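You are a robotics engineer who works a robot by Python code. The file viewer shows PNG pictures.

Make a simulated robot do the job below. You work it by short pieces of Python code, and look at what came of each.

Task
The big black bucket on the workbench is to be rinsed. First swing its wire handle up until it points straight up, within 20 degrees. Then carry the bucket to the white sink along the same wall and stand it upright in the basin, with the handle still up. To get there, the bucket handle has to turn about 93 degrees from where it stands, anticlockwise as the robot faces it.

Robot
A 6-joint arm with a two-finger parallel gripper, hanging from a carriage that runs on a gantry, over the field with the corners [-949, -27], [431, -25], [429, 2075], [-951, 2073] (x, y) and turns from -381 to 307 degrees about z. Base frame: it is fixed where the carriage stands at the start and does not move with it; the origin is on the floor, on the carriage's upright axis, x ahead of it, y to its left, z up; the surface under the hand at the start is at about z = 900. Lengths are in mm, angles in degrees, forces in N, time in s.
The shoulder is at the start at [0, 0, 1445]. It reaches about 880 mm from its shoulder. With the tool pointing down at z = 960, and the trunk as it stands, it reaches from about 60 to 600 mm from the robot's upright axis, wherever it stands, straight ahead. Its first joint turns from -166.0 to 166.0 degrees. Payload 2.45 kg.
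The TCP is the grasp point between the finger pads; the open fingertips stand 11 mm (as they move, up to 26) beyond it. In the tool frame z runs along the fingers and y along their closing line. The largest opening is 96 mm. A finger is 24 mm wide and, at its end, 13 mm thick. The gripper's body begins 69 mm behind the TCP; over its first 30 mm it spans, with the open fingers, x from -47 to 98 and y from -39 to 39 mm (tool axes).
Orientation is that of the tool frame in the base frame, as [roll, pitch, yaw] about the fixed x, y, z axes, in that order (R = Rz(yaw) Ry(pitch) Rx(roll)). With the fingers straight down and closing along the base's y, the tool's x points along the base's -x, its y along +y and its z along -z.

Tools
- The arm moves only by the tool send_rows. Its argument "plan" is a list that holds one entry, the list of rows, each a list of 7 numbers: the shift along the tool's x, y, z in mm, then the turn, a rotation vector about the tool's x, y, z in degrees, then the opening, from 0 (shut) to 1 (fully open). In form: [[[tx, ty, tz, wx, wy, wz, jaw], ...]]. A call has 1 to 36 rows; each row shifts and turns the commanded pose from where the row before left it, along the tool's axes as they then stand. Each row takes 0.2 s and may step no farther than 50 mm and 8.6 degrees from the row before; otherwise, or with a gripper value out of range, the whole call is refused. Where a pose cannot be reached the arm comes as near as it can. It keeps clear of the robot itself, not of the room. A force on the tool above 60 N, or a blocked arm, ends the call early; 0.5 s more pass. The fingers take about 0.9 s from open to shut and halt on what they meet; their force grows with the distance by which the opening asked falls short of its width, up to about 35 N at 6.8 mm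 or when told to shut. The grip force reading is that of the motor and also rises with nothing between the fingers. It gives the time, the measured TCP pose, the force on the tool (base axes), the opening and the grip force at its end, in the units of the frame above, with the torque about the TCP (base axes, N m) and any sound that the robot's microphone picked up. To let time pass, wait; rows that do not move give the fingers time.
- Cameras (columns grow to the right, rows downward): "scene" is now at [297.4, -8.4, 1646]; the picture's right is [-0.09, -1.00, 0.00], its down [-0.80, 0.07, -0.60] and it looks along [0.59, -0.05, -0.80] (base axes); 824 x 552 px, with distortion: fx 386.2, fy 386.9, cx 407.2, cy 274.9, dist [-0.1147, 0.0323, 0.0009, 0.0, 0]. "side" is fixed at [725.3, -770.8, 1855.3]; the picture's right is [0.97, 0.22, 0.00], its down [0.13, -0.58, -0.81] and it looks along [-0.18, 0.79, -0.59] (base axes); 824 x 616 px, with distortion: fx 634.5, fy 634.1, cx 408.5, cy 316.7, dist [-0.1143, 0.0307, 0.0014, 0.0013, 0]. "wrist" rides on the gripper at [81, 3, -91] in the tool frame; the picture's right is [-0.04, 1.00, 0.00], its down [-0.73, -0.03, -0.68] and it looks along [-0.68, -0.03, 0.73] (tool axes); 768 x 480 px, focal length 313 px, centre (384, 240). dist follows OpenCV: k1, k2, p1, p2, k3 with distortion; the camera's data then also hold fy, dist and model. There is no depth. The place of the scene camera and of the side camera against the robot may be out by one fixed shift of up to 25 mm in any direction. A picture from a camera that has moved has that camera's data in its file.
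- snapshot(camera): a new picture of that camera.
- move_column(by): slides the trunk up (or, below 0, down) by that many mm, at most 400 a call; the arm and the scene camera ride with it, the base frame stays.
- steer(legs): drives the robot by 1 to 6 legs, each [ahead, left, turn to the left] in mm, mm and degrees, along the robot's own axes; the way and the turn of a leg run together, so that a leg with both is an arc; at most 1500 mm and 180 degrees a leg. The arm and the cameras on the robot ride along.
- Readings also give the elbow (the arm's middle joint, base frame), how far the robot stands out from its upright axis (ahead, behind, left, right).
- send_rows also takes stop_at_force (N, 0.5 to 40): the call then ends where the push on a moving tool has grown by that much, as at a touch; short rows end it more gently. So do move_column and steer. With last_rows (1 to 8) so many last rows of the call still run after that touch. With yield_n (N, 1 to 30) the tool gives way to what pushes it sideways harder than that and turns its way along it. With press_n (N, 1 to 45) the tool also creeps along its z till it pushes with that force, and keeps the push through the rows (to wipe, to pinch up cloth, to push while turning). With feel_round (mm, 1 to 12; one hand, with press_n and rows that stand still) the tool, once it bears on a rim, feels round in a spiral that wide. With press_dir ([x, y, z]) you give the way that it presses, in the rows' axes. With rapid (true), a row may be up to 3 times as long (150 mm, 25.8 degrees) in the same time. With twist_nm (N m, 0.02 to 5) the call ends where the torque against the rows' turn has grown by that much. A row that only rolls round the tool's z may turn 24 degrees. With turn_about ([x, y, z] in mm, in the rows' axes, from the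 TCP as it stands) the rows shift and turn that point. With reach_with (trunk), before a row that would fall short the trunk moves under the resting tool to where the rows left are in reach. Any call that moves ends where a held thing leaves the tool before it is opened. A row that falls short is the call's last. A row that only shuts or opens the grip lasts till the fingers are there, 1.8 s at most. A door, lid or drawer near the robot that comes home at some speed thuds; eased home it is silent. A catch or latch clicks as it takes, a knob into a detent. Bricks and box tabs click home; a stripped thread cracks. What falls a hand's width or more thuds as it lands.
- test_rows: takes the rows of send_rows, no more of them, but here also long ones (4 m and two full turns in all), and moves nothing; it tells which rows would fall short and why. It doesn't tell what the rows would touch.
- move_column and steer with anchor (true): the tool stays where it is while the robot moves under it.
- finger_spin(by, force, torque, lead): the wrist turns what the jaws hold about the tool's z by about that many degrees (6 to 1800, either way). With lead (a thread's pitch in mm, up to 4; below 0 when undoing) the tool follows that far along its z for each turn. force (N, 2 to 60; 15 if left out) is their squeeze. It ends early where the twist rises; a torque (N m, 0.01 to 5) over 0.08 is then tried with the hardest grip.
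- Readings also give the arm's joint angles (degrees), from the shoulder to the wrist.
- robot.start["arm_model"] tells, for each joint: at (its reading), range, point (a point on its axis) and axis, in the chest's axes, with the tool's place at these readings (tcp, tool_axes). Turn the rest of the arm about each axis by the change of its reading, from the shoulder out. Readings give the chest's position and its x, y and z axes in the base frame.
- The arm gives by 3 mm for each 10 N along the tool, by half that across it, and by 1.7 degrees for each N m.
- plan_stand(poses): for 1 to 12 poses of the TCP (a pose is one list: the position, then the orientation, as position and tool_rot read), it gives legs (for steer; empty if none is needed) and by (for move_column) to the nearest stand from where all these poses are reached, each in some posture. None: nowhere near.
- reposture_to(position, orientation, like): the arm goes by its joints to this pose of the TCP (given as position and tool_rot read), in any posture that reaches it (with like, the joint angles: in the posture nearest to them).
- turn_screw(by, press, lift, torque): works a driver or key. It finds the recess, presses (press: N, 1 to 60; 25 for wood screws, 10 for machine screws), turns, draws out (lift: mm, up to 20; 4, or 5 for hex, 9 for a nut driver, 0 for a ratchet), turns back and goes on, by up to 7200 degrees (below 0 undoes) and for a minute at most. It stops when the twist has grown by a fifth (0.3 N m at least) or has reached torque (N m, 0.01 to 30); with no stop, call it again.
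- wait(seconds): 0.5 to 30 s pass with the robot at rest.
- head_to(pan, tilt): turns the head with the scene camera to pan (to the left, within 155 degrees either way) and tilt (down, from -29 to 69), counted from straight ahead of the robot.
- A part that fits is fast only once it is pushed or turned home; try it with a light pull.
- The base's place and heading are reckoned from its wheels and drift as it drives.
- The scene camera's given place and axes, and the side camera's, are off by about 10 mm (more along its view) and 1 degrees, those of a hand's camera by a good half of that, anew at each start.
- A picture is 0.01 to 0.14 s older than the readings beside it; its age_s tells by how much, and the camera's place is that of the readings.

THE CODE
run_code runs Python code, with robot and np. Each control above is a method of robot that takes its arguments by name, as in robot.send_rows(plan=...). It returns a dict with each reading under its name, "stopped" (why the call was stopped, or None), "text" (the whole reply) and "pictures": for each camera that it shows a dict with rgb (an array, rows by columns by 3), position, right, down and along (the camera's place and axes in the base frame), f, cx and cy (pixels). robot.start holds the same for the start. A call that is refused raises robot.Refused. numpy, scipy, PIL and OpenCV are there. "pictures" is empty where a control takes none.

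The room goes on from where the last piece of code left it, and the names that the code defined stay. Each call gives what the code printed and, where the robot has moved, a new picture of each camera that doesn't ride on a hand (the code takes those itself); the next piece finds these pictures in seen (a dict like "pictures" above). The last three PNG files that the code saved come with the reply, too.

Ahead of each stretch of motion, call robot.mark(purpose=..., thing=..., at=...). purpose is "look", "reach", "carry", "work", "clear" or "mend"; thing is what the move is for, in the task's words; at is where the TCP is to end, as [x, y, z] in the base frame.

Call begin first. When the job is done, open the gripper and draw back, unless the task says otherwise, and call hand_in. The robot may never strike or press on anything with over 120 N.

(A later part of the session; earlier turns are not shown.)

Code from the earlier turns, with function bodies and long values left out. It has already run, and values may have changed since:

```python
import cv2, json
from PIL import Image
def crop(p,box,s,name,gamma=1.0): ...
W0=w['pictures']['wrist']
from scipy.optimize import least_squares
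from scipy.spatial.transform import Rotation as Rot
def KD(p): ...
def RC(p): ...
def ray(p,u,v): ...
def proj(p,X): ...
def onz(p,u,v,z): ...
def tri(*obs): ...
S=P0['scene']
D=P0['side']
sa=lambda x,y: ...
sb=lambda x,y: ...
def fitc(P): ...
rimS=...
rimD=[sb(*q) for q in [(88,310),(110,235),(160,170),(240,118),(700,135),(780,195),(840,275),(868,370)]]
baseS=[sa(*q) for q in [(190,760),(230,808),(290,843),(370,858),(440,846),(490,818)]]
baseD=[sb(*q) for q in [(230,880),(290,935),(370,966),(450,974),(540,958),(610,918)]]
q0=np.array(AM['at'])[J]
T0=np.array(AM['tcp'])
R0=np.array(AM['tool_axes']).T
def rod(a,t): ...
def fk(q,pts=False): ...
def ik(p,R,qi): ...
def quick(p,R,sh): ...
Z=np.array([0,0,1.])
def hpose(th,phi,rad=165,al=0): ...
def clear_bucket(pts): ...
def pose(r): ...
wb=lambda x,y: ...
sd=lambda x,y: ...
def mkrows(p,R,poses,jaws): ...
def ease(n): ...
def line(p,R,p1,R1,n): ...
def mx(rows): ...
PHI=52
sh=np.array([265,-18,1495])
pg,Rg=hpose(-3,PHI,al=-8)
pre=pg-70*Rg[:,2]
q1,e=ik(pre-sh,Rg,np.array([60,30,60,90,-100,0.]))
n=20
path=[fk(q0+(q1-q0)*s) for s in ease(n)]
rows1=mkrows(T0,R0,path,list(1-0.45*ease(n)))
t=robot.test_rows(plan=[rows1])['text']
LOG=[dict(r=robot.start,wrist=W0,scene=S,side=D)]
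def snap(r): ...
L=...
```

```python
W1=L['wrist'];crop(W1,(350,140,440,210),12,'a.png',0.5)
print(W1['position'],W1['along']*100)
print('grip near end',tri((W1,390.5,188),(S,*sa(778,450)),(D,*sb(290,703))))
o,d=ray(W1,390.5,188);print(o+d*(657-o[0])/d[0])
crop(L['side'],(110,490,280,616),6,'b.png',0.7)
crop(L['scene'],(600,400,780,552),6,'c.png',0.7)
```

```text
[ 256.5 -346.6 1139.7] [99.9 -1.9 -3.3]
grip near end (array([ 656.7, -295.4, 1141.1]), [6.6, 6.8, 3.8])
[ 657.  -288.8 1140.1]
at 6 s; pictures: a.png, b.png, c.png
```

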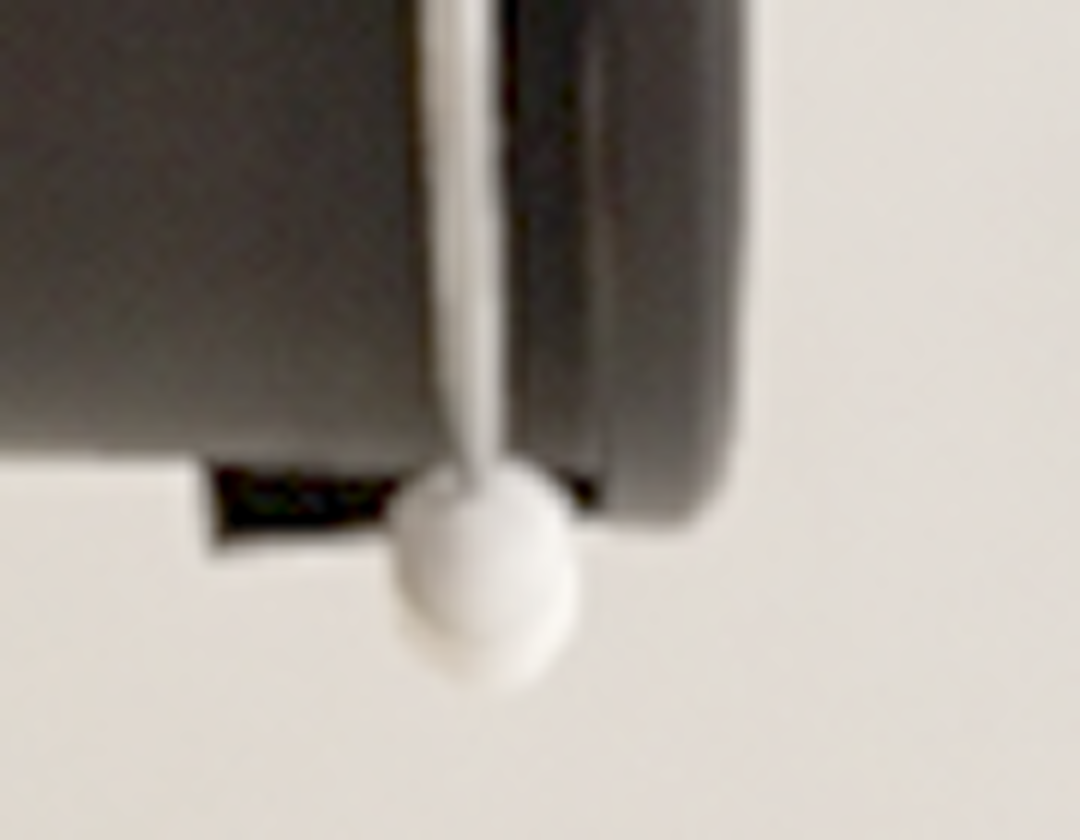

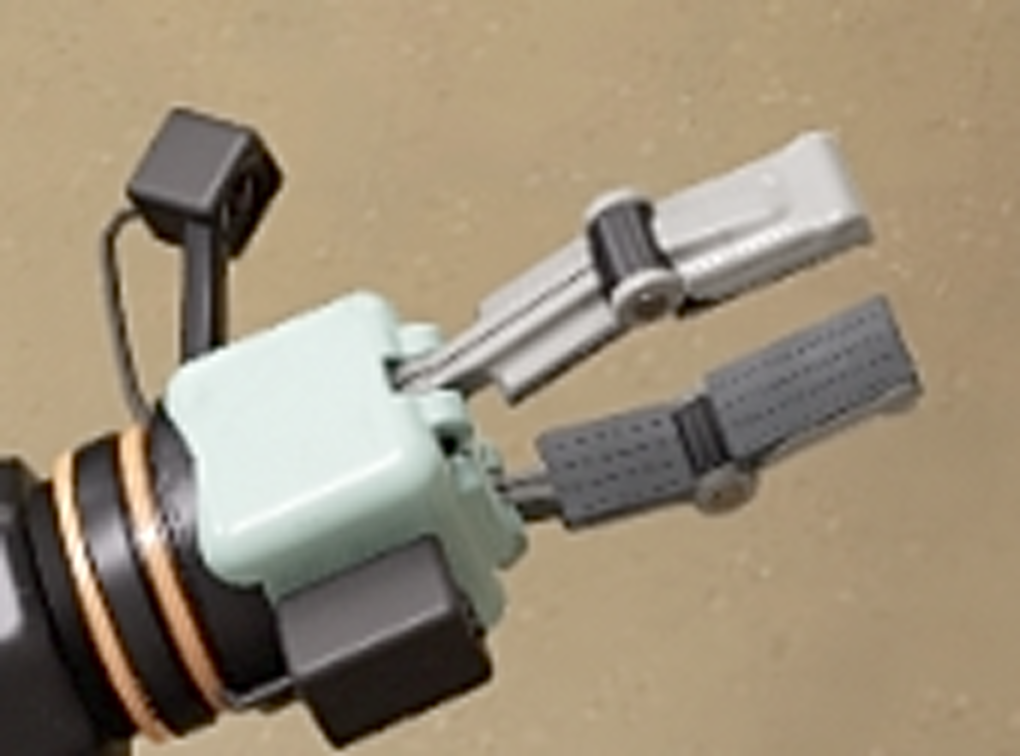

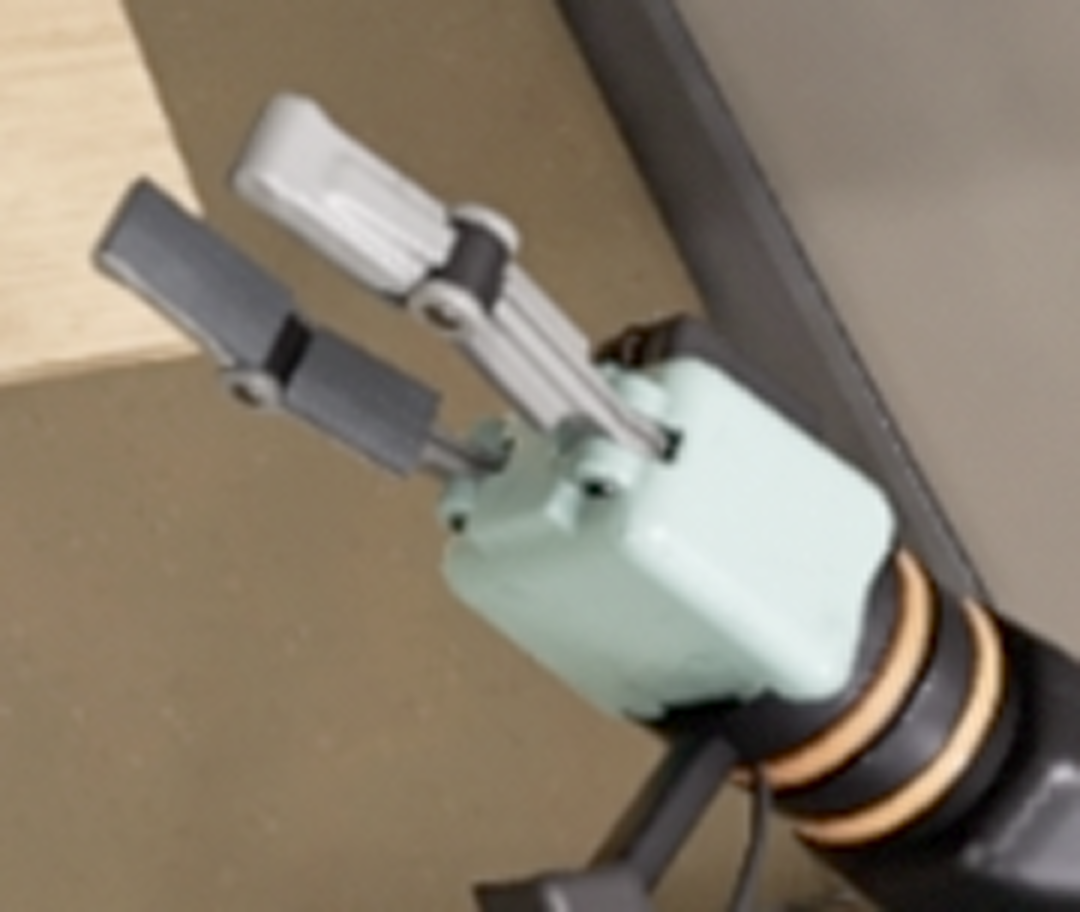

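```python
r=robot.steer(legs=[[255,-16,0]]);print(r['text'])
L=snap(r);W2=L['wrist'];Image.fromarray(W2['rgb']).save('a.png');crop(W2,(280,20,500,220),5,'b.png',0.5)
crop(L['scene'],(400,330,700,552),4,'c.png',0.6)
```

```text
t: 7.8
position: [635.1, -361.0, 1134.4]
tool_rot: [88.4, -2.4, 131.8]
contact_force: [0.0, 0.0, 0.5]
ft_torque: [0.03, 0.01, 0.0]
finger_gap: 53.5
gripper_force: 0.1
joint angles: [66.8, 40.1, 0.0, 33.7, 86.4, -108.2, -14.1]
elbow: [359.4, -251.8, 1247.9]
trunk travel left (down, up): [-450.0, 152.0]
robot x, y, heading: [252.2, -13.9, 0.2]
stands out: [403.0, 94.0, 110.0, 554.0]
chest position: [258.1, -15.8, 1495.3]
chest axes: [[1.0, 0.0017, 0.0], [-0.0017, 1.0, 0.0], [0.0, 0.0, 1.0]]
head pan, tilt: [-4.9, 53.4]
at 8 s; pictures: scene, side, a.png, b.png, c.png
```

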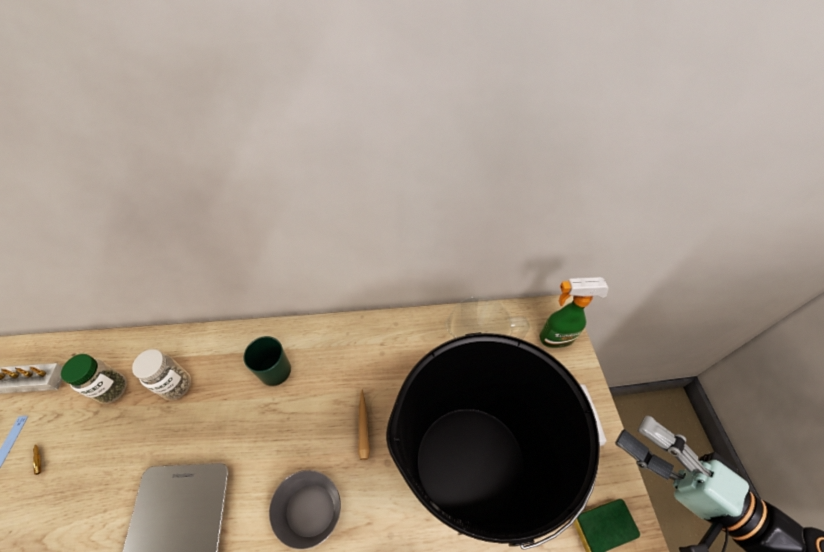

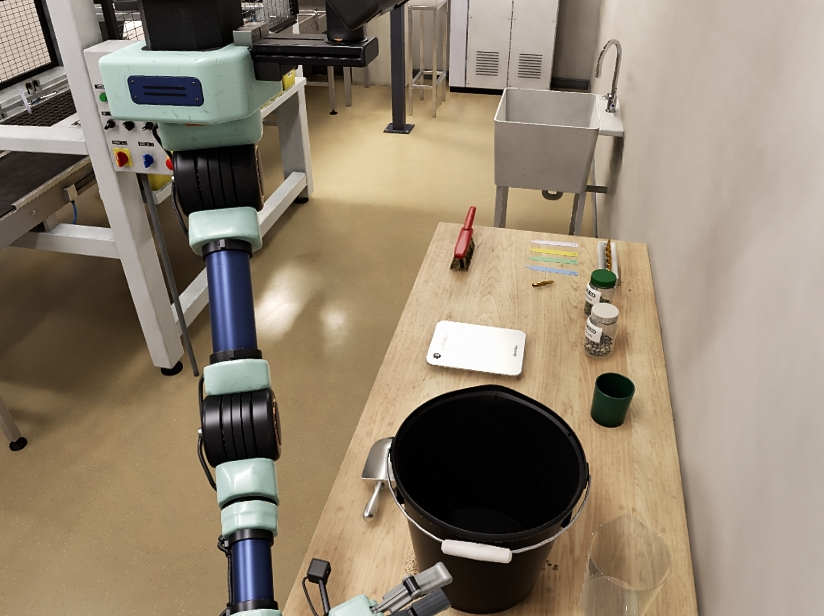

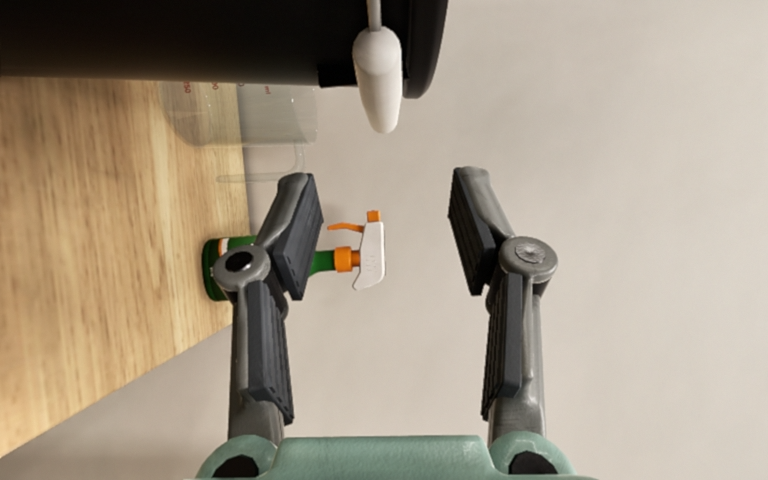

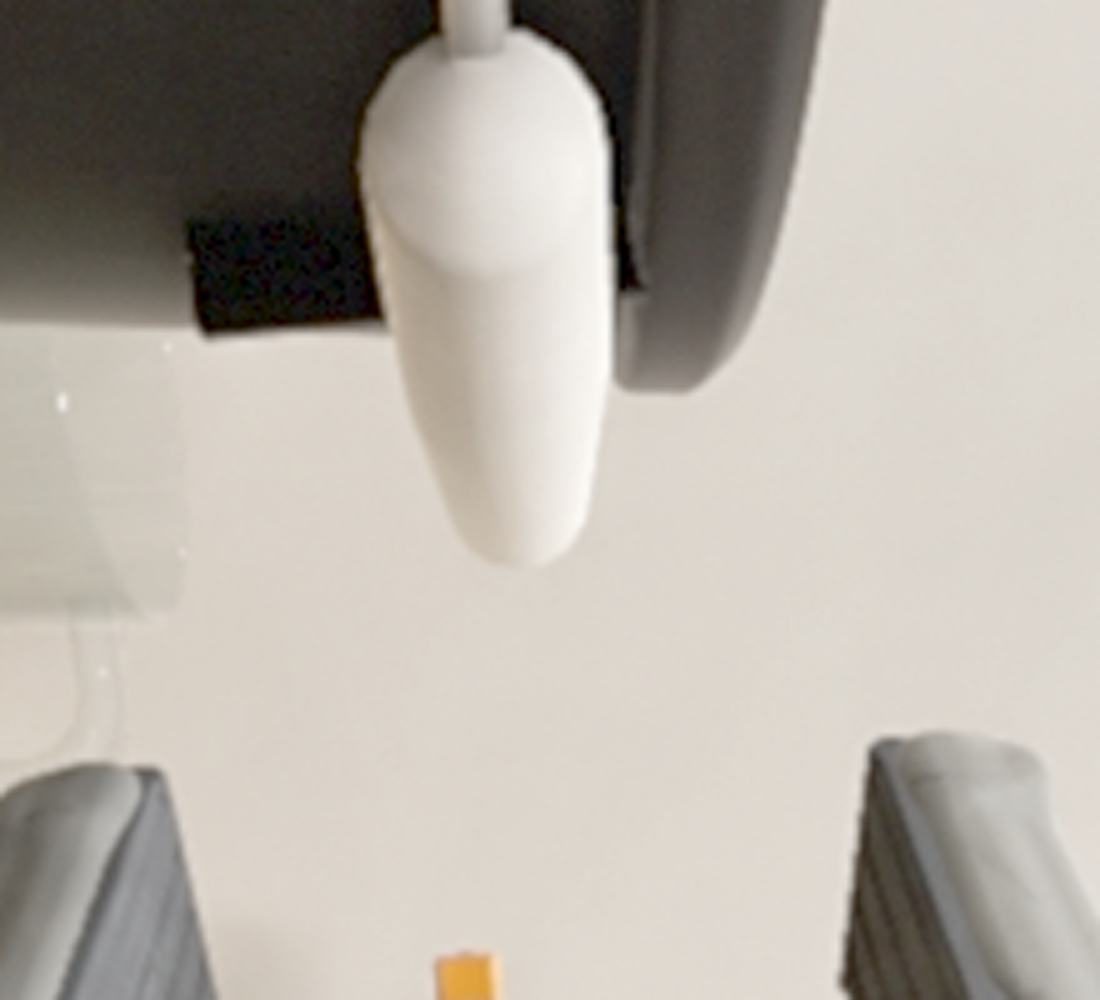

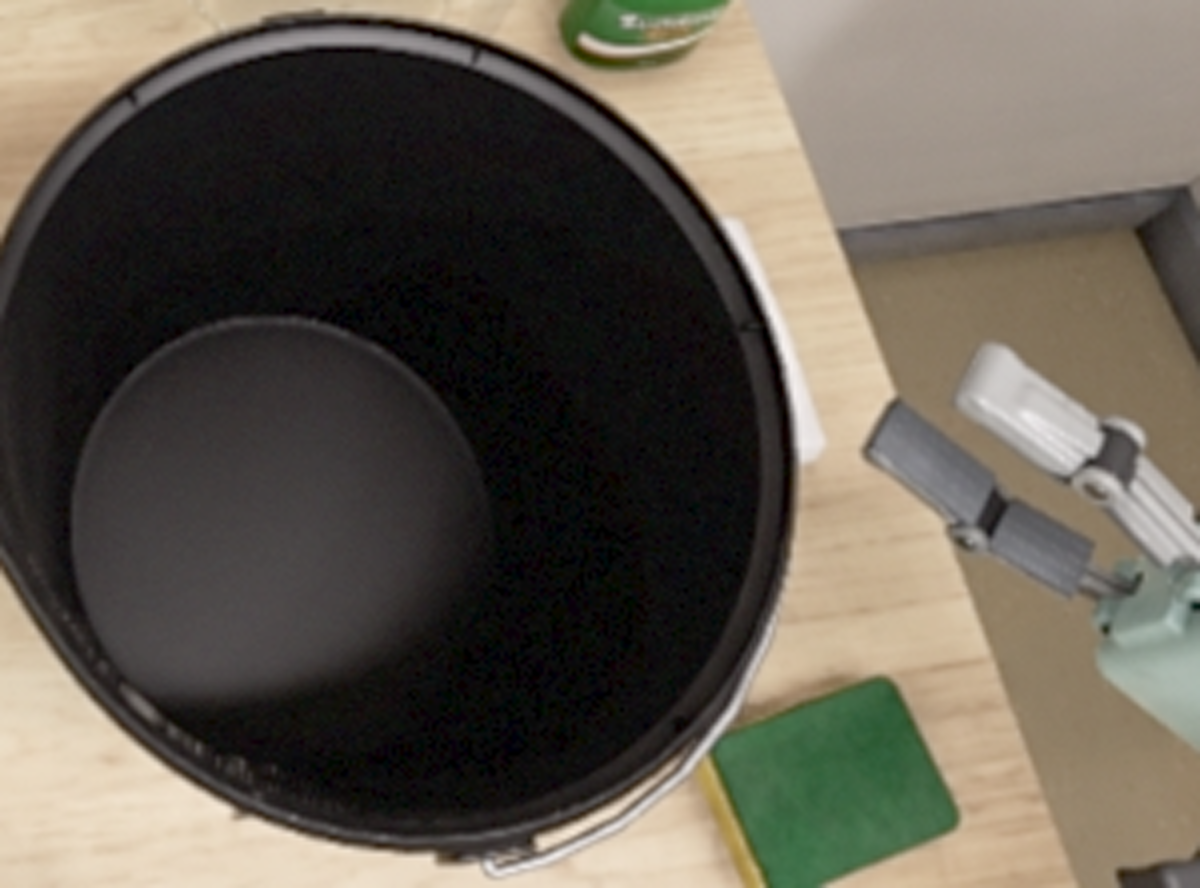

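```python
crop(L['side'],(370,520,530,616),7,'a.png',0.6)
crop(W2,(260,150,520,320),4,'b.png',0.6)
crop(L['scene'],(560,360,690,490),8,'c.png',0.6)
```

```text
at 8 s; pictures: a.png, b.png, c.png
```

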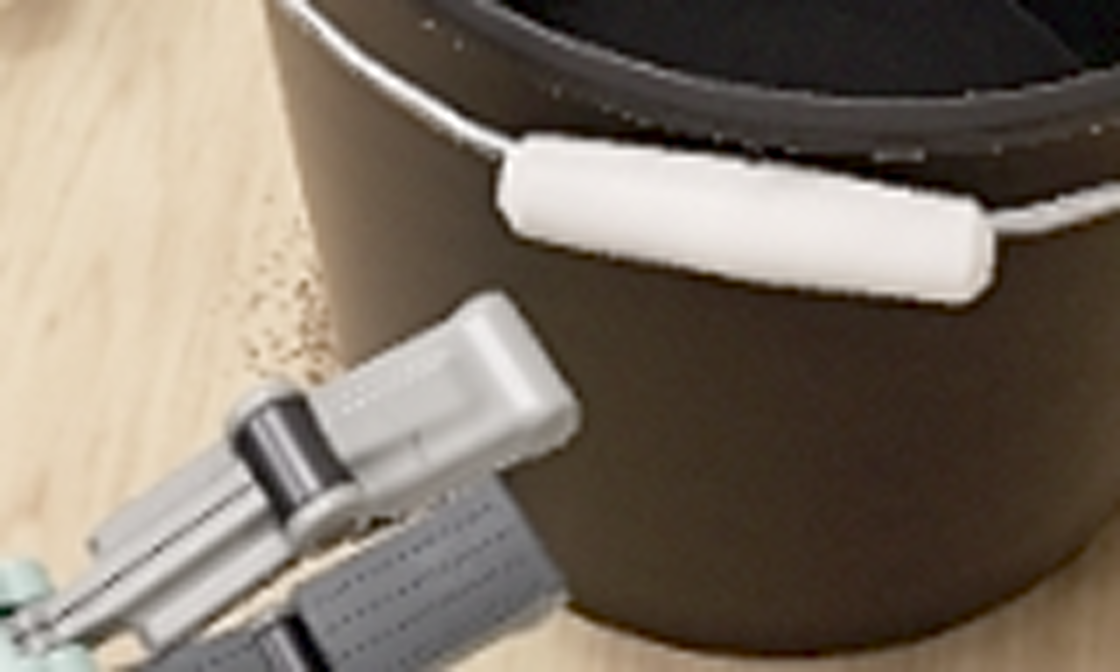

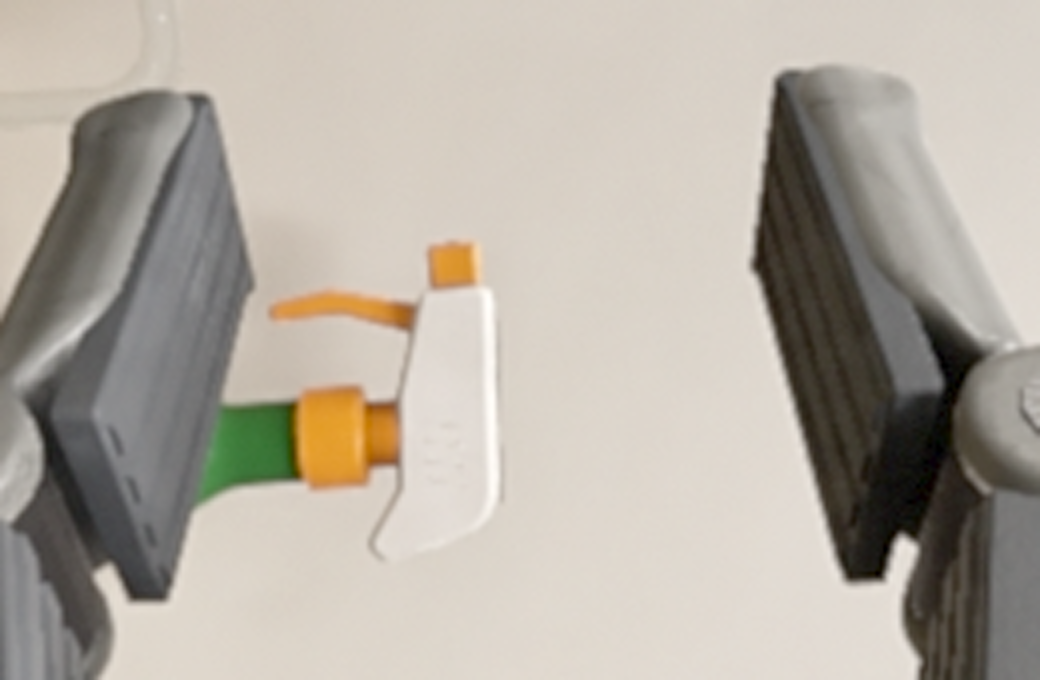

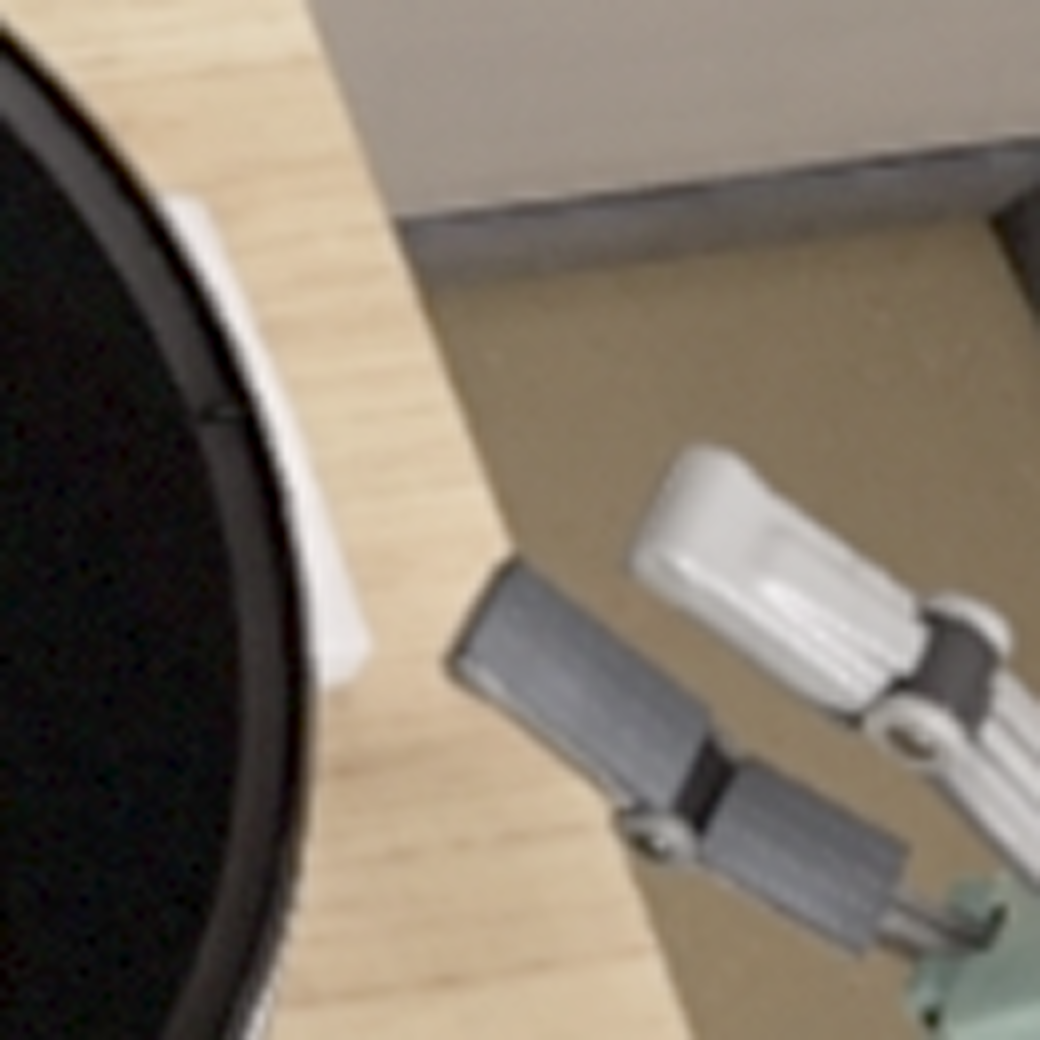

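```python
def px(x0,y0,s): return lambda x,y:(x0+(x+.5)/s-.5,y0+(y+.5)/s-.5)
def corr(p,c,shift=np.zeros(3)):
    R=RC(p);U,_,V=np.linalg.svd(R);R=U@V;q=dict(p);q['position']=p['position']+R@c[:3]+shift
    R=R@Rot.from_rotvec(c[3:6],degrees=True).as_matrix();q['right'],q['down'],q['along']=R.T
    if len(c)>6:
        q['f']=p['f']*(1+c[6]/100);q['fy']=p.get('fy',p['f'])*(1+c[6]/100)
    return q
w2=px(260,150,4);s2=px(560,360,8);d2=px(370,520,7);d1=px(110,490,6);s2b=px(400,330,4);w1=px(350,140,12);w2b=px(280,20,5)
# pad corners: (log, cam, xsign, ysign, tip?, pixel)
PAD=[(0,'wrist',1,-1,1,wb(300,147)),(0,'wrist',-1,-1,1,wb(351,283)),(0,'wrist',1,-1,0,wb(130,432)),(0,'wrist',-1,-1,0,wb(232,558)),
(0,'wrist',1,1,1,wb(1113,108)),(0,'wrist',-1,1,1,wb(1071,258)),(0,'wrist',1,1,0,wb(1293,398)),(0,'wrist',-1,1,0,wb(1201,534)),
(2,'wrist',1,-1,1,w2(210,96)),(2,'wrist',-1,-1,1,w2(254,284)),(2,'wrist',1,-1,0,w2(94,418)),(2,'wrist',-1,-1,0,w2(167,600)),
(2,'wrist',1,1,1,w2(777,74)),(2,'wrist',-1,1,1,w2(752,264)),(2,'wrist',1,1,0,w2(894,392)),(2,'wrist',-1,1,0,w2(845,580)),
(2,'scene',1,-1,1,s2(456,660)),(2,'scene',-1,-1,1,s2(520,556)),(2,'scene',1,-1,0,s2(664,818)),(2,'scene',-1,-1,0,s2(714,714)),
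(1,'side',1,-1,1,d1(884,296)),(1,'side',-1,-1,1,d1(921,380)),(1,'side',1,-1,0,d1(708,377)),(1,'side',-1,-1,0,d1(745,460)),
(2,'side',1,-1,1,d2(497,472)),(2,'side',-1,-1,1,d2(567,577)),(2,'side',1,-1,0,d2(296,578))]
names=['cx','cy','yaw','zr','rr','rb','zp','hp','rg','zg','hg','w','tip2','plen','zt']
x0=np.r_[693,-150,3.5,1165,139,105,1146,147,146,1139,44,12,21,47,900,np.zeros(21),np.zeros(2)]
def unpack(x):
    m=dict(zip(names,x));cc=dict(wrist=x[15:22],scene=x[22:29],side=x[29:36]);return m,cc,np.r_[x[36:38],0]
def res(x):
    m,cc,dr=unpack(x);out=[]
    cam={(i,c):corr(LOG[i][c],cc[c],dr*(i<2 and c!='side')) for i in range(3) for c in cc}
    for i,c,sx,sy,t,uv in PAD:
        p,R=pose(LOG[i]['r']);p=p+dr*(i<2);tip=11 if i==0 else m['tip2']
        X=p+R@[sx*m['w'],sy*LOG[i]['r']['finger_gap']/2,tip-(0 if t else m['plen'])]
        out+=list((proj(cam[i,c],X)[0]-uv)/(1.0 if c=='wrist' else .6))
    a=np.radians(m['yaw']);A=np.array([np.cos(a),np.sin(a),0]);Sd=np.array([np.sin(a),-np.cos(a),0]);c0=np.array([m['cx'],m['cy'],0])
    gn=c0+Sd*m['rg']-A*m['hg']+Z*m['zg'];gf=gn+2*A*m['hg'];pn=c0-A*m['hp']+Z*m['zp'];pf=pn+2*A*m['hp']
    for k,X,uv,s in [((2,'side'),gn,d2(505,183),.7),((2,'side'),gf,d2(990,256),.7),((2,'wrist'),gn,w2b(484,150),2),((1,'wrist'),gn,w1(480,550),1),
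        ((2,'wrist'),gf+Sd*9,w2b(523,569),2),((2,'scene'),gn+Sd*8+Z*4,s2(372,655),1),((2,'scene'),gf+Sd*8+Z*4,s2(205,200),1),
        ((0,'scene'),pn,sa(512,707),.7),((2,'scene'),pn,s2b(492,871),.7),((0,'side'),pn,sb(76,325),1.5),((0,'side'),pf,sb(880,420),1.5)]:
        out+=list((proj(cam[k],X)[0]-uv)/s)
    for k,pts,z,rr in [((0,'scene'),rimS,m['zr'],m['rr']),((0,'side'),rimD,m['zr'],m['rr']),
        ((2,'scene'),[s2b(*q) for q in [(50,160),(130,84),(220,35),(400,17),(500,43),(600,98),(700,193),(765,320),(797,470),(780,610)]],m['zr'],m['rr']),
        ((0,'scene'),baseS,m['zt']+2,m['rb']),((0,'side'),baseD,m['zt']+2,m['rb']),((0,'wrist'),[(318,317),(300,301),(275,287),(250,279),(165,273),(135,284)],m['zt']+2,m['rb']),
        ((1,'wrist'),[(140,30),(142,62),(152,100),(170,135),(190,159)],m['zt']+2,m['rb'])]:
        out+=[(np.linalg.norm(onz(cam[k],*q,z)[:2]-c0[:2])-rr)/1.2 for q in pts]
    for obs in [[((0,'scene'),(364,276)),((0,'wrist'),(413,391)),((2,'scene'),(362,389))],[((0,'scene'),(21,247)),((0,'side'),(646,242))],
        [((0,'scene'),(78,334)),((0,'side'),(542,283)),((2,'scene'),(37,459))],[((1,'wrist'),(382.5,225.5)),((2,'wrist'),w2(455,244)),((0,'scene'),sa(664,60))]]:
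        X,_=tri(*[(cam[k],*uv) for k,uv in obs])
        for k,uv in obs: out+=list((proj(cam[k],X)[0]-uv)/1.2)
    out+=list(cc['wrist']/[4,4,8,.6,.6,.6,1])+list(cc['scene']/[12,12,15,1,1,1,.7])+list(cc['side']/[12,12,15,1,1,1,.7])+list(dr/3)+[(m['zt']-900)/4,(m['zp']-m['zg']-7.6)/1.5]
    return np.array(out)
sol=least_squares(res,x0,loss='soft_l1',f_scale=1.5)
m,CC,dr=unpack(sol.x);sd_=np.sqrt(np.diag(np.linalg.inv(sol.jac.T@sol.jac)))
print({k:(round(float(v),1),round(float(s),1)) for (k,v),s in zip(m.items(),sd_)});print(CC,dr);print(sol.fun)
```

```text
{'cx': (676.5, 1.2), 'cy': (-148.1, 1.0), 'yaw': (2.7, 0.3), 'zr': (1164.5, 1.6), 'rr': (136.7, 0.9), 'rb': (101.1, 1.2), 'zp': (1145.4, 1.3), 'hp': (142.8, 1.0), 'rg': (144.1, 1.0), 'zg': (1137.9, 0.6), 'hg': (42.6, 0.7), 'w': (11.3, 0.1), 'tip2': (24.5, 0.3), 'plen': (41.5, 0.4), 'zt': (901.2, 1.1)}
{'wrist': array([-0.8, -3.8, 16.4, -0.8, -0. ,  0.1, -2.8]), 'scene': array([-1.4, 11.8,  8.4, -0.2, -0.3,  0.1, -0.9]), 'side': array([-12.8,   0.6,  11.4,  -0. ,  -0.4,   0.3,   0.4])} [ 2.9 -1.8  0. ]
[ 1.3 -1.5  3.3 -1.4  7.  -1.2  6.6  1.   4.3  1.7  2.6 -0.5  0.6 -0.2
  0.8  1.8 -3.6  0.2 -3.3 -0.9 -1.  -0.9 -0.5  1.1 -2.5  0.1 -2.1 -0.2
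 -7.  -0.5 -6.2  1.6  1.2 -1.1 -1.3  1.3 -0.6 -1.2 -0.8  0.2  0.2  1.1
 -1.  -0.2  0.1 -0.2 -1.8 -0.6  0.5  0.2 -0.7 -0.2  0.2  0.3  2.9  0.2
 -0.4 -0.8 -0.5 -1.1 -0.   1.7  0.1  1.3  1.   0.6 -0.5 -0.8  0.3  0.8
 -0.3 -0.   0.6 -1.6 -0.8 -0.5 -1.3  0.1 -0.4 -0.9 -0.1  1.   0.5 -0.1
 -1.1 -0.7  0.4  1.   0.7 -0.9  0.6  0.7  0.6  0.5 -0.1 -0.7  0.   0.2
  0.2 -0.1  0.2 -1.6 -0.4  0.9  0.6  0.3 -0.5 -1.  -0.9 -0.7  1.9  1.9
  0.1 -0.9 -0.7 -0.   0.4  0.2  0.6 -0.4  0.   1.  -0.7 -0.9  0.4  0.4
 -0.1 -0.2 -0.4  0.2 -0.3  0.3  0.3 -0.1 -0.1 -0.   0.1 -0.3  0.2  0.2
 -0.2  0.7 -0.  -0.3 -0.6  0.2  0.5  0.3 -0.1 -0.2 -1.   2.1 -1.3 -0.
  0.2 -2.8 -0.1  1.   0.6 -0.2 -0.3  0.1 -1.3 -1.1  0.   0.8 -0.  -0.4
  0.3  0.6  1.  -0.6  0.   0.3 -0.1]
at 8 s; pictures: none, as the robot has not moved
```

```python
res_old=res
def res2(x):
    m,cc,dr=unpack(x[:38]);e=x[38:]
    out=list(res_old(x[:38])[2*len(PAD):])
    o2=[]
    for i,c,sx,sy,t,uv in PAD:
        p,R=pose(LOG[i]['r']);p=p+dr*(i<2);tip=11+e[5] if i==0 else m['tip2']
        k=0 if i==0 else 1
        X=p+R@[sx*m['w'],sy*(LOG[i]['r']['finger_gap']/2+e[k]+(0 if t else e[4]))+e[2+k],tip-(0 if t else m['plen'])]
        o2+=list((proj(corr(LOG[i][c],cc[c],dr*(i<2 and c!='side')),X)[0]-uv)/(1.0 if c=='wrist' else .6))
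    return np.r_[o2,out,e/[4,4,2,2,2,1]]
sol=least_squares(res2,np.r_[sol.x[:38],np.zeros(6)],loss='soft_l1',f_scale=2)
m,CC,dr=unpack(sol.x[:38]);sd_=np.sqrt(np.diag(np.linalg.inv(sol.jac.T@sol.jac)))
print({k:(round(float(v),1),round(float(s),1)) for (k,v),s in zip(m.items(),sd_)});print(CC,dr,sol.x[38:]);print(sol.fun)
```

```text
{'cx': (676.9, 1.2), 'cy': (-147.4, 1.0), 'yaw': (2.3, 0.3), 'zr': (1165.7, 1.9), 'rr': (137.4, 1.0), 'rb': (101.9, 1.2), 'zp': (1146.0, 1.7), 'hp': (143.6, 1.1), 'rg': (144.5, 1.0), 'zg': (1138.2, 1.3), 'hg': (43.4, 0.7), 'w': (11.6, 0.2), 'tip2': (24.0, 0.8), 'plen': (42.5, 0.4), 'zt': (901.5, 1.0)}
{'wrist': array([-0.6, -3.9,  9. , -1.1, -0.1,  0.2, -0.3]), 'scene': array([-3.2,  9.7,  5.1, -0.2, -0.2,  0.4, -0.9]), 'side': array([-15.9,  -1. ,   5.4,   0.1,  -0.2,   0.4,   0.5])} [1.1 0.1 0. ] [ 1.5  0.5 -0.9  1.3  1.6 -0.9]
[-1.5 -0.5  0.7 -0.6  0.3 -0.9  0.2  0.8  0.7  2.2 -0.1 -0.3 -0.9 -0.8
  0.6  0.8  0.1  0.5 -0.1 -0.7  0.  -0.6  0.   0.8 -0.5  0.2 -0.1 -0.3
  0.2 -0.9  0.3  0.8  1.2 -1.3 -1.2  0.4 -0.7 -0.7 -0.8  0.1  0.3 -0.
 -0.5 -0.8 -0.2  0.2 -1.8  0.4  0.5 -0.3 -0.1 -0.1 -0.4  1.3  1.9 -0.2
 -0.3 -0.8 -0.6 -0.1  0.3  0.8  0.1  1.1  0.8  1.4 -0.9 -0.8  0.2  0.8
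 -0.6  0.1  0.7 -1.6 -0.9 -0.2 -1.1  0.2 -0.3 -0.9 -0.1  0.9  0.4 -0.1
 -1.1 -0.7  0.4  1.   0.8 -0.9  0.7  0.8  0.7  0.6 -0.  -0.7  0.   0.2
  0.1 -0.1  0.1 -1.7 -0.6  0.8  0.7  0.4 -0.4 -1.  -1.  -0.9  1.8  1.9
  0.1 -0.9 -0.7 -0.   0.3 -0.   0.4 -0.5  0.   0.9 -0.8 -0.7  0.7  0.6
 -0.1 -0.1 -0.4  0.1 -0.3  0.2  0.3 -0.1 -0.1 -0.   0.1 -0.2  0.1  0.3
 -0.2  0.5  0.3 -0.2 -0.5  0.1  0.5  0.2 -0.1 -0.1 -1.   1.1 -1.8 -0.1
  0.4 -0.3 -0.3  0.8  0.3 -0.2 -0.2  0.4 -1.2 -1.3 -0.1  0.4  0.1 -0.2
  0.4  0.7  0.4  0.   0.   0.4  0.1  0.4  0.1 -0.5  0.6  0.8 -0.9]
at 8 s; pictures: none, as the robot has not moved
```

```python
C=np.array([m['cx'],m['cy'],m['zp']]);yaw=np.radians(m['yaw'])
ax=np.array([np.cos(yaw),np.sin(yaw),0]);side=np.array([np.sin(yaw),-np.cos(yaw),0])
pg,Rg=hpose(-3,52,rad=161.8,al=-37)
p,R=pose(r)
rows=mkrows(p,R,line(p,R,pg,Rg,7),list(0.55-0.13*ease(7)))
arc=[hpose(-3+93*s,52,rad=161.8,al=-37) for s in ease(20)]
t=robot.test_rows(plan=[rows+mkrows(pg,Rg,arc,0.0)])['text'];print(pg,t)
if 'every row' in t:
    robot.mark(purpose='reach',thing='bucket handle',at=[float(v) for v in pg])
    r=robot.send_rows(plan=[rows],stop_at_force=4);print(r['text'])
    L=snap(r);crop(L['wrist'],(260,90,520,320),4,'a.png',0.5);crop(L['side'],(370,500,550,616),6,'b.png',0.6);crop(L['scene'],(550,360,680,490),8,'c.png',0.6)
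```

```text
[ 646.5 -310.4 1137.5] every row is in reach
t: 10.7
position: [648.6, -312.6, 1136.9]
tool_rot: [88.1, -2.4, 130.2]
contact_force: [-0.2, -1.9, 1.7]
ft_torque: [-0.02, -0.03, -0.02]
finger_gap: 38.9
gripper_force: 0.0
joint angles: [63.4, 26.7, 0.0, 58.0, 90.6, -103.6, -2.6]
elbow: [346.2, -186.8, 1199.1]
joints allow a turn about the tool's z of: [170.0, -170.0]
trunk travel left (down, up): [-450.0, 152.0]
robot x, y, heading: [252.7, -14.0, 0.2]
stands out: [417.0, 94.0, 109.0, 495.0]
chest position: [258.1, -16.3, 1496.0]
chest axes: [[1.0, 0.0016, 0.0001], [-0.0016, 1.0, -0.0002], [-0.0001, 0.0002, 1.0]]
head pan, tilt: [-4.9, 53.4]
at 11 s; pictures: scene, side, a.png, b.png, c.png
```

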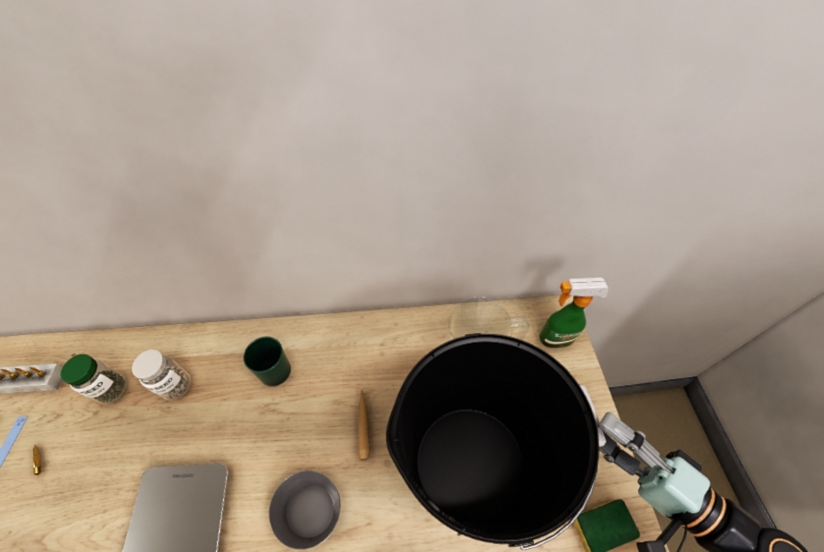

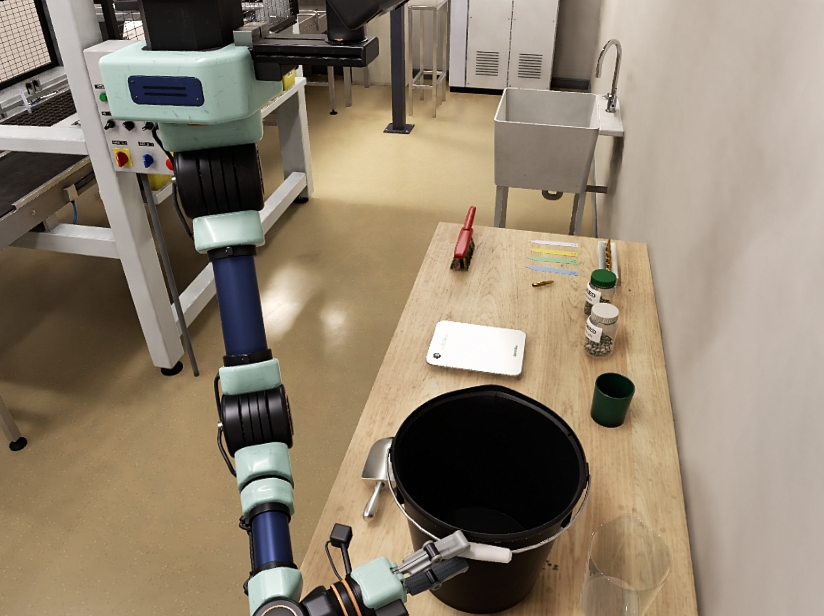

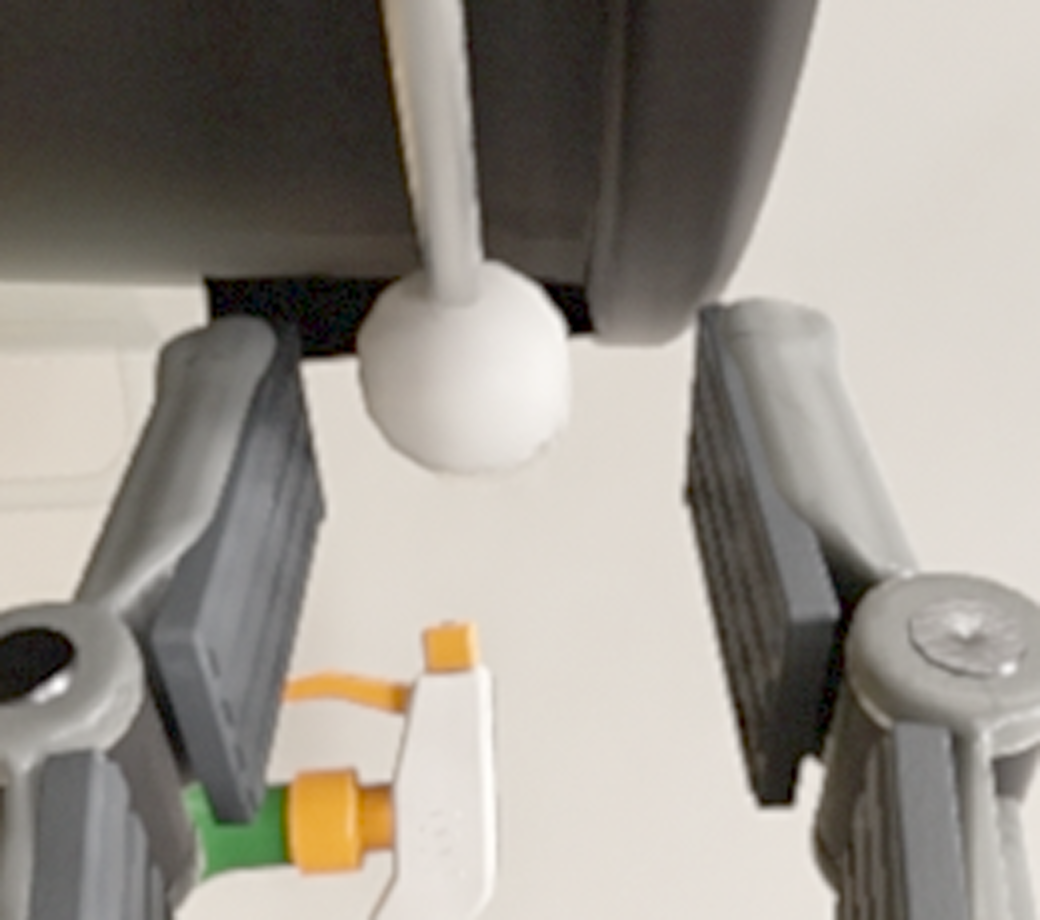

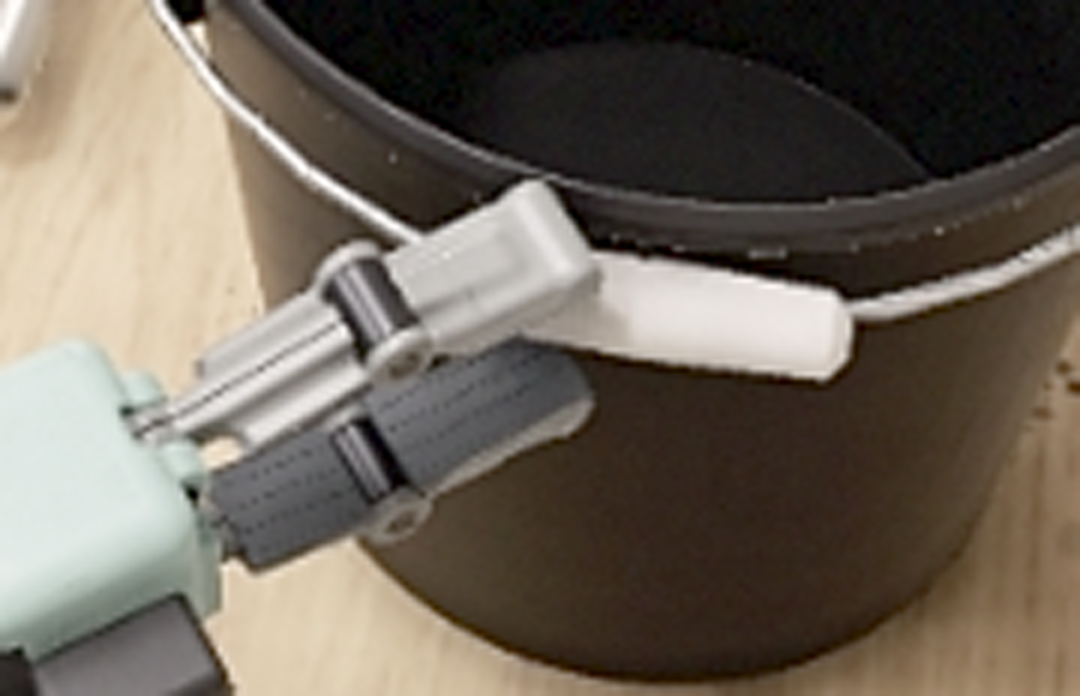

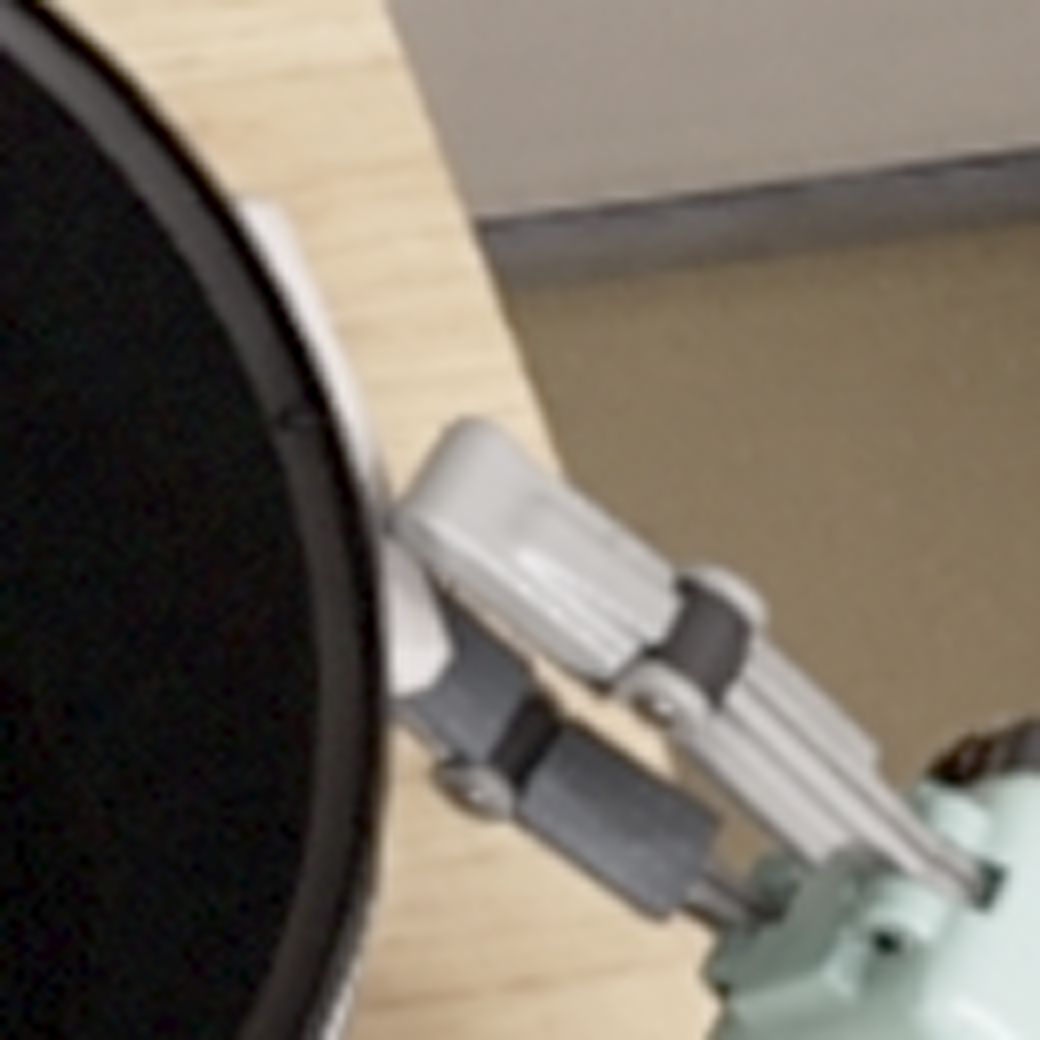

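```python
def shift(a,b,box):
    x0,y0,x1,y1=box
    A=cv2.cvtColor(a['rgb'][y0:y1,x0:x1],cv2.COLOR_RGB2GRAY).astype(np.float32);B=cv2.cvtColor(b['rgb'][y0:y1,x0:x1],cv2.COLOR_RGB2GRAY).astype(np.float32)
    w=np.eye(2,3,dtype=np.float32);cv2.findTransformECC(A,B,w,cv2.MOTION_TRANSLATION,(3,100,1e-6),None,3);return np.round(w[:,2],2).tolist()
for n_,b in [('spout',(440,378,560,420)),('far pivot',(565,440,605,520)),('base',(480,590,545,615)),('grip end',(490,535,540,570)),('cup',(585,365,640,430))]:
    print(n_,shift(LOG[2]['side'],LOG[3]['side'],b))
Wc=corr(L['wrist'],CC['wrist']);w3=px(260,90,4)
def hc(X): d=X-C;return np.array([d@ax,d@side,d[2]])
def onal(cam,uv,al):
    o,d=ray(cam,*uv);return hc(o+d*(al-(o-C)@ax)/(d@ax))
print('grip',onal(Wc,w3(465,365),-38),'up corner',onal(Wc,w3(698,308),-22),'low corner',onal(Wc,w3(298,322),-22),'rim',onal(Wc,w3(600,342),0),onal(Wc,w3(675,345),0),'wall',onal(Wc,w3(150,283),0))
```

```text
spout [0.009999999776482582, 0.07999999821186066]
far pivot [-0.09000000357627869, 0.019999999552965164]
base [-0.30000001192092896, 0.07999999821186066]
grip end [-0.03999999910593033, -0.10999999940395355]
cup [-0.009999999776482582, 0.009999999776482582]
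grip [-38.  141.4  -8.1] up corner [-22.  136.7  14.5] low corner [-22.  134.4 -24.8] rim [  0.  137.    6.1] [ -0.  138.1  14.7] wall [  0.  125.4 -45.3]
at 11 s; pictures: none, as the robot has not moved
```

```python
r=robot.send_rows(plan=[[[0,0,0,0,0,0,0.14]]]);print(r['text'])
L=snap(r);crop(L['wrist'],(260,90,520,320),4,'a.png',0.5);crop(L['side'],(370,500,550,616),6,'b.png',0.6)
for n_,b in [('spout',(440,378,560,420)),('far pivot',(565,440,605,520)),('base',(480,590,545,615))]:
    print(n_,shift(LOG[2]['side'],L['side'],b))
```

```text
t: 11.8
position: [648.6, -312.5, 1136.6]
tool_rot: [88.0, -2.6, 130.3]
contact_force: [0.4, 0.9, -0.1]
mean force: [-0.17, -0.48, 0.84]
ft_torque: [0.05, -0.04, -0.01]
finger_gap: 19.5
gripper_force: 27.6
joint angles: [63.4, 26.8, 0.0, 57.8, 90.6, -103.6, -2.7]
elbow: [346.2, -186.8, 1199.1]
joints allow a turn about the tool's z of: [170.0, -170.0]
trunk travel left (down, up): [-450.0, 152.0]
robot x, y, heading: [252.7, -14.0, 0.2]
stands out: [417.0, 94.0, 110.0, 495.0]
chest position: [258.0, -16.1, 1496.0]
chest axes: [[1.0, 0.0017, 0.0], [-0.0017, 1.0, 0.0], [0.0, 0.0, 1.0]]
head pan, tilt: [-4.9, 53.4]
spout [0.03999999910593033, -0.20000000298023224]
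far pivot [-0.019999999552965164, -0.30000001192092896]
base [-0.30000001192092896, 0.0]
at 12 s; pictures: scene, side, a.png, b.png
```

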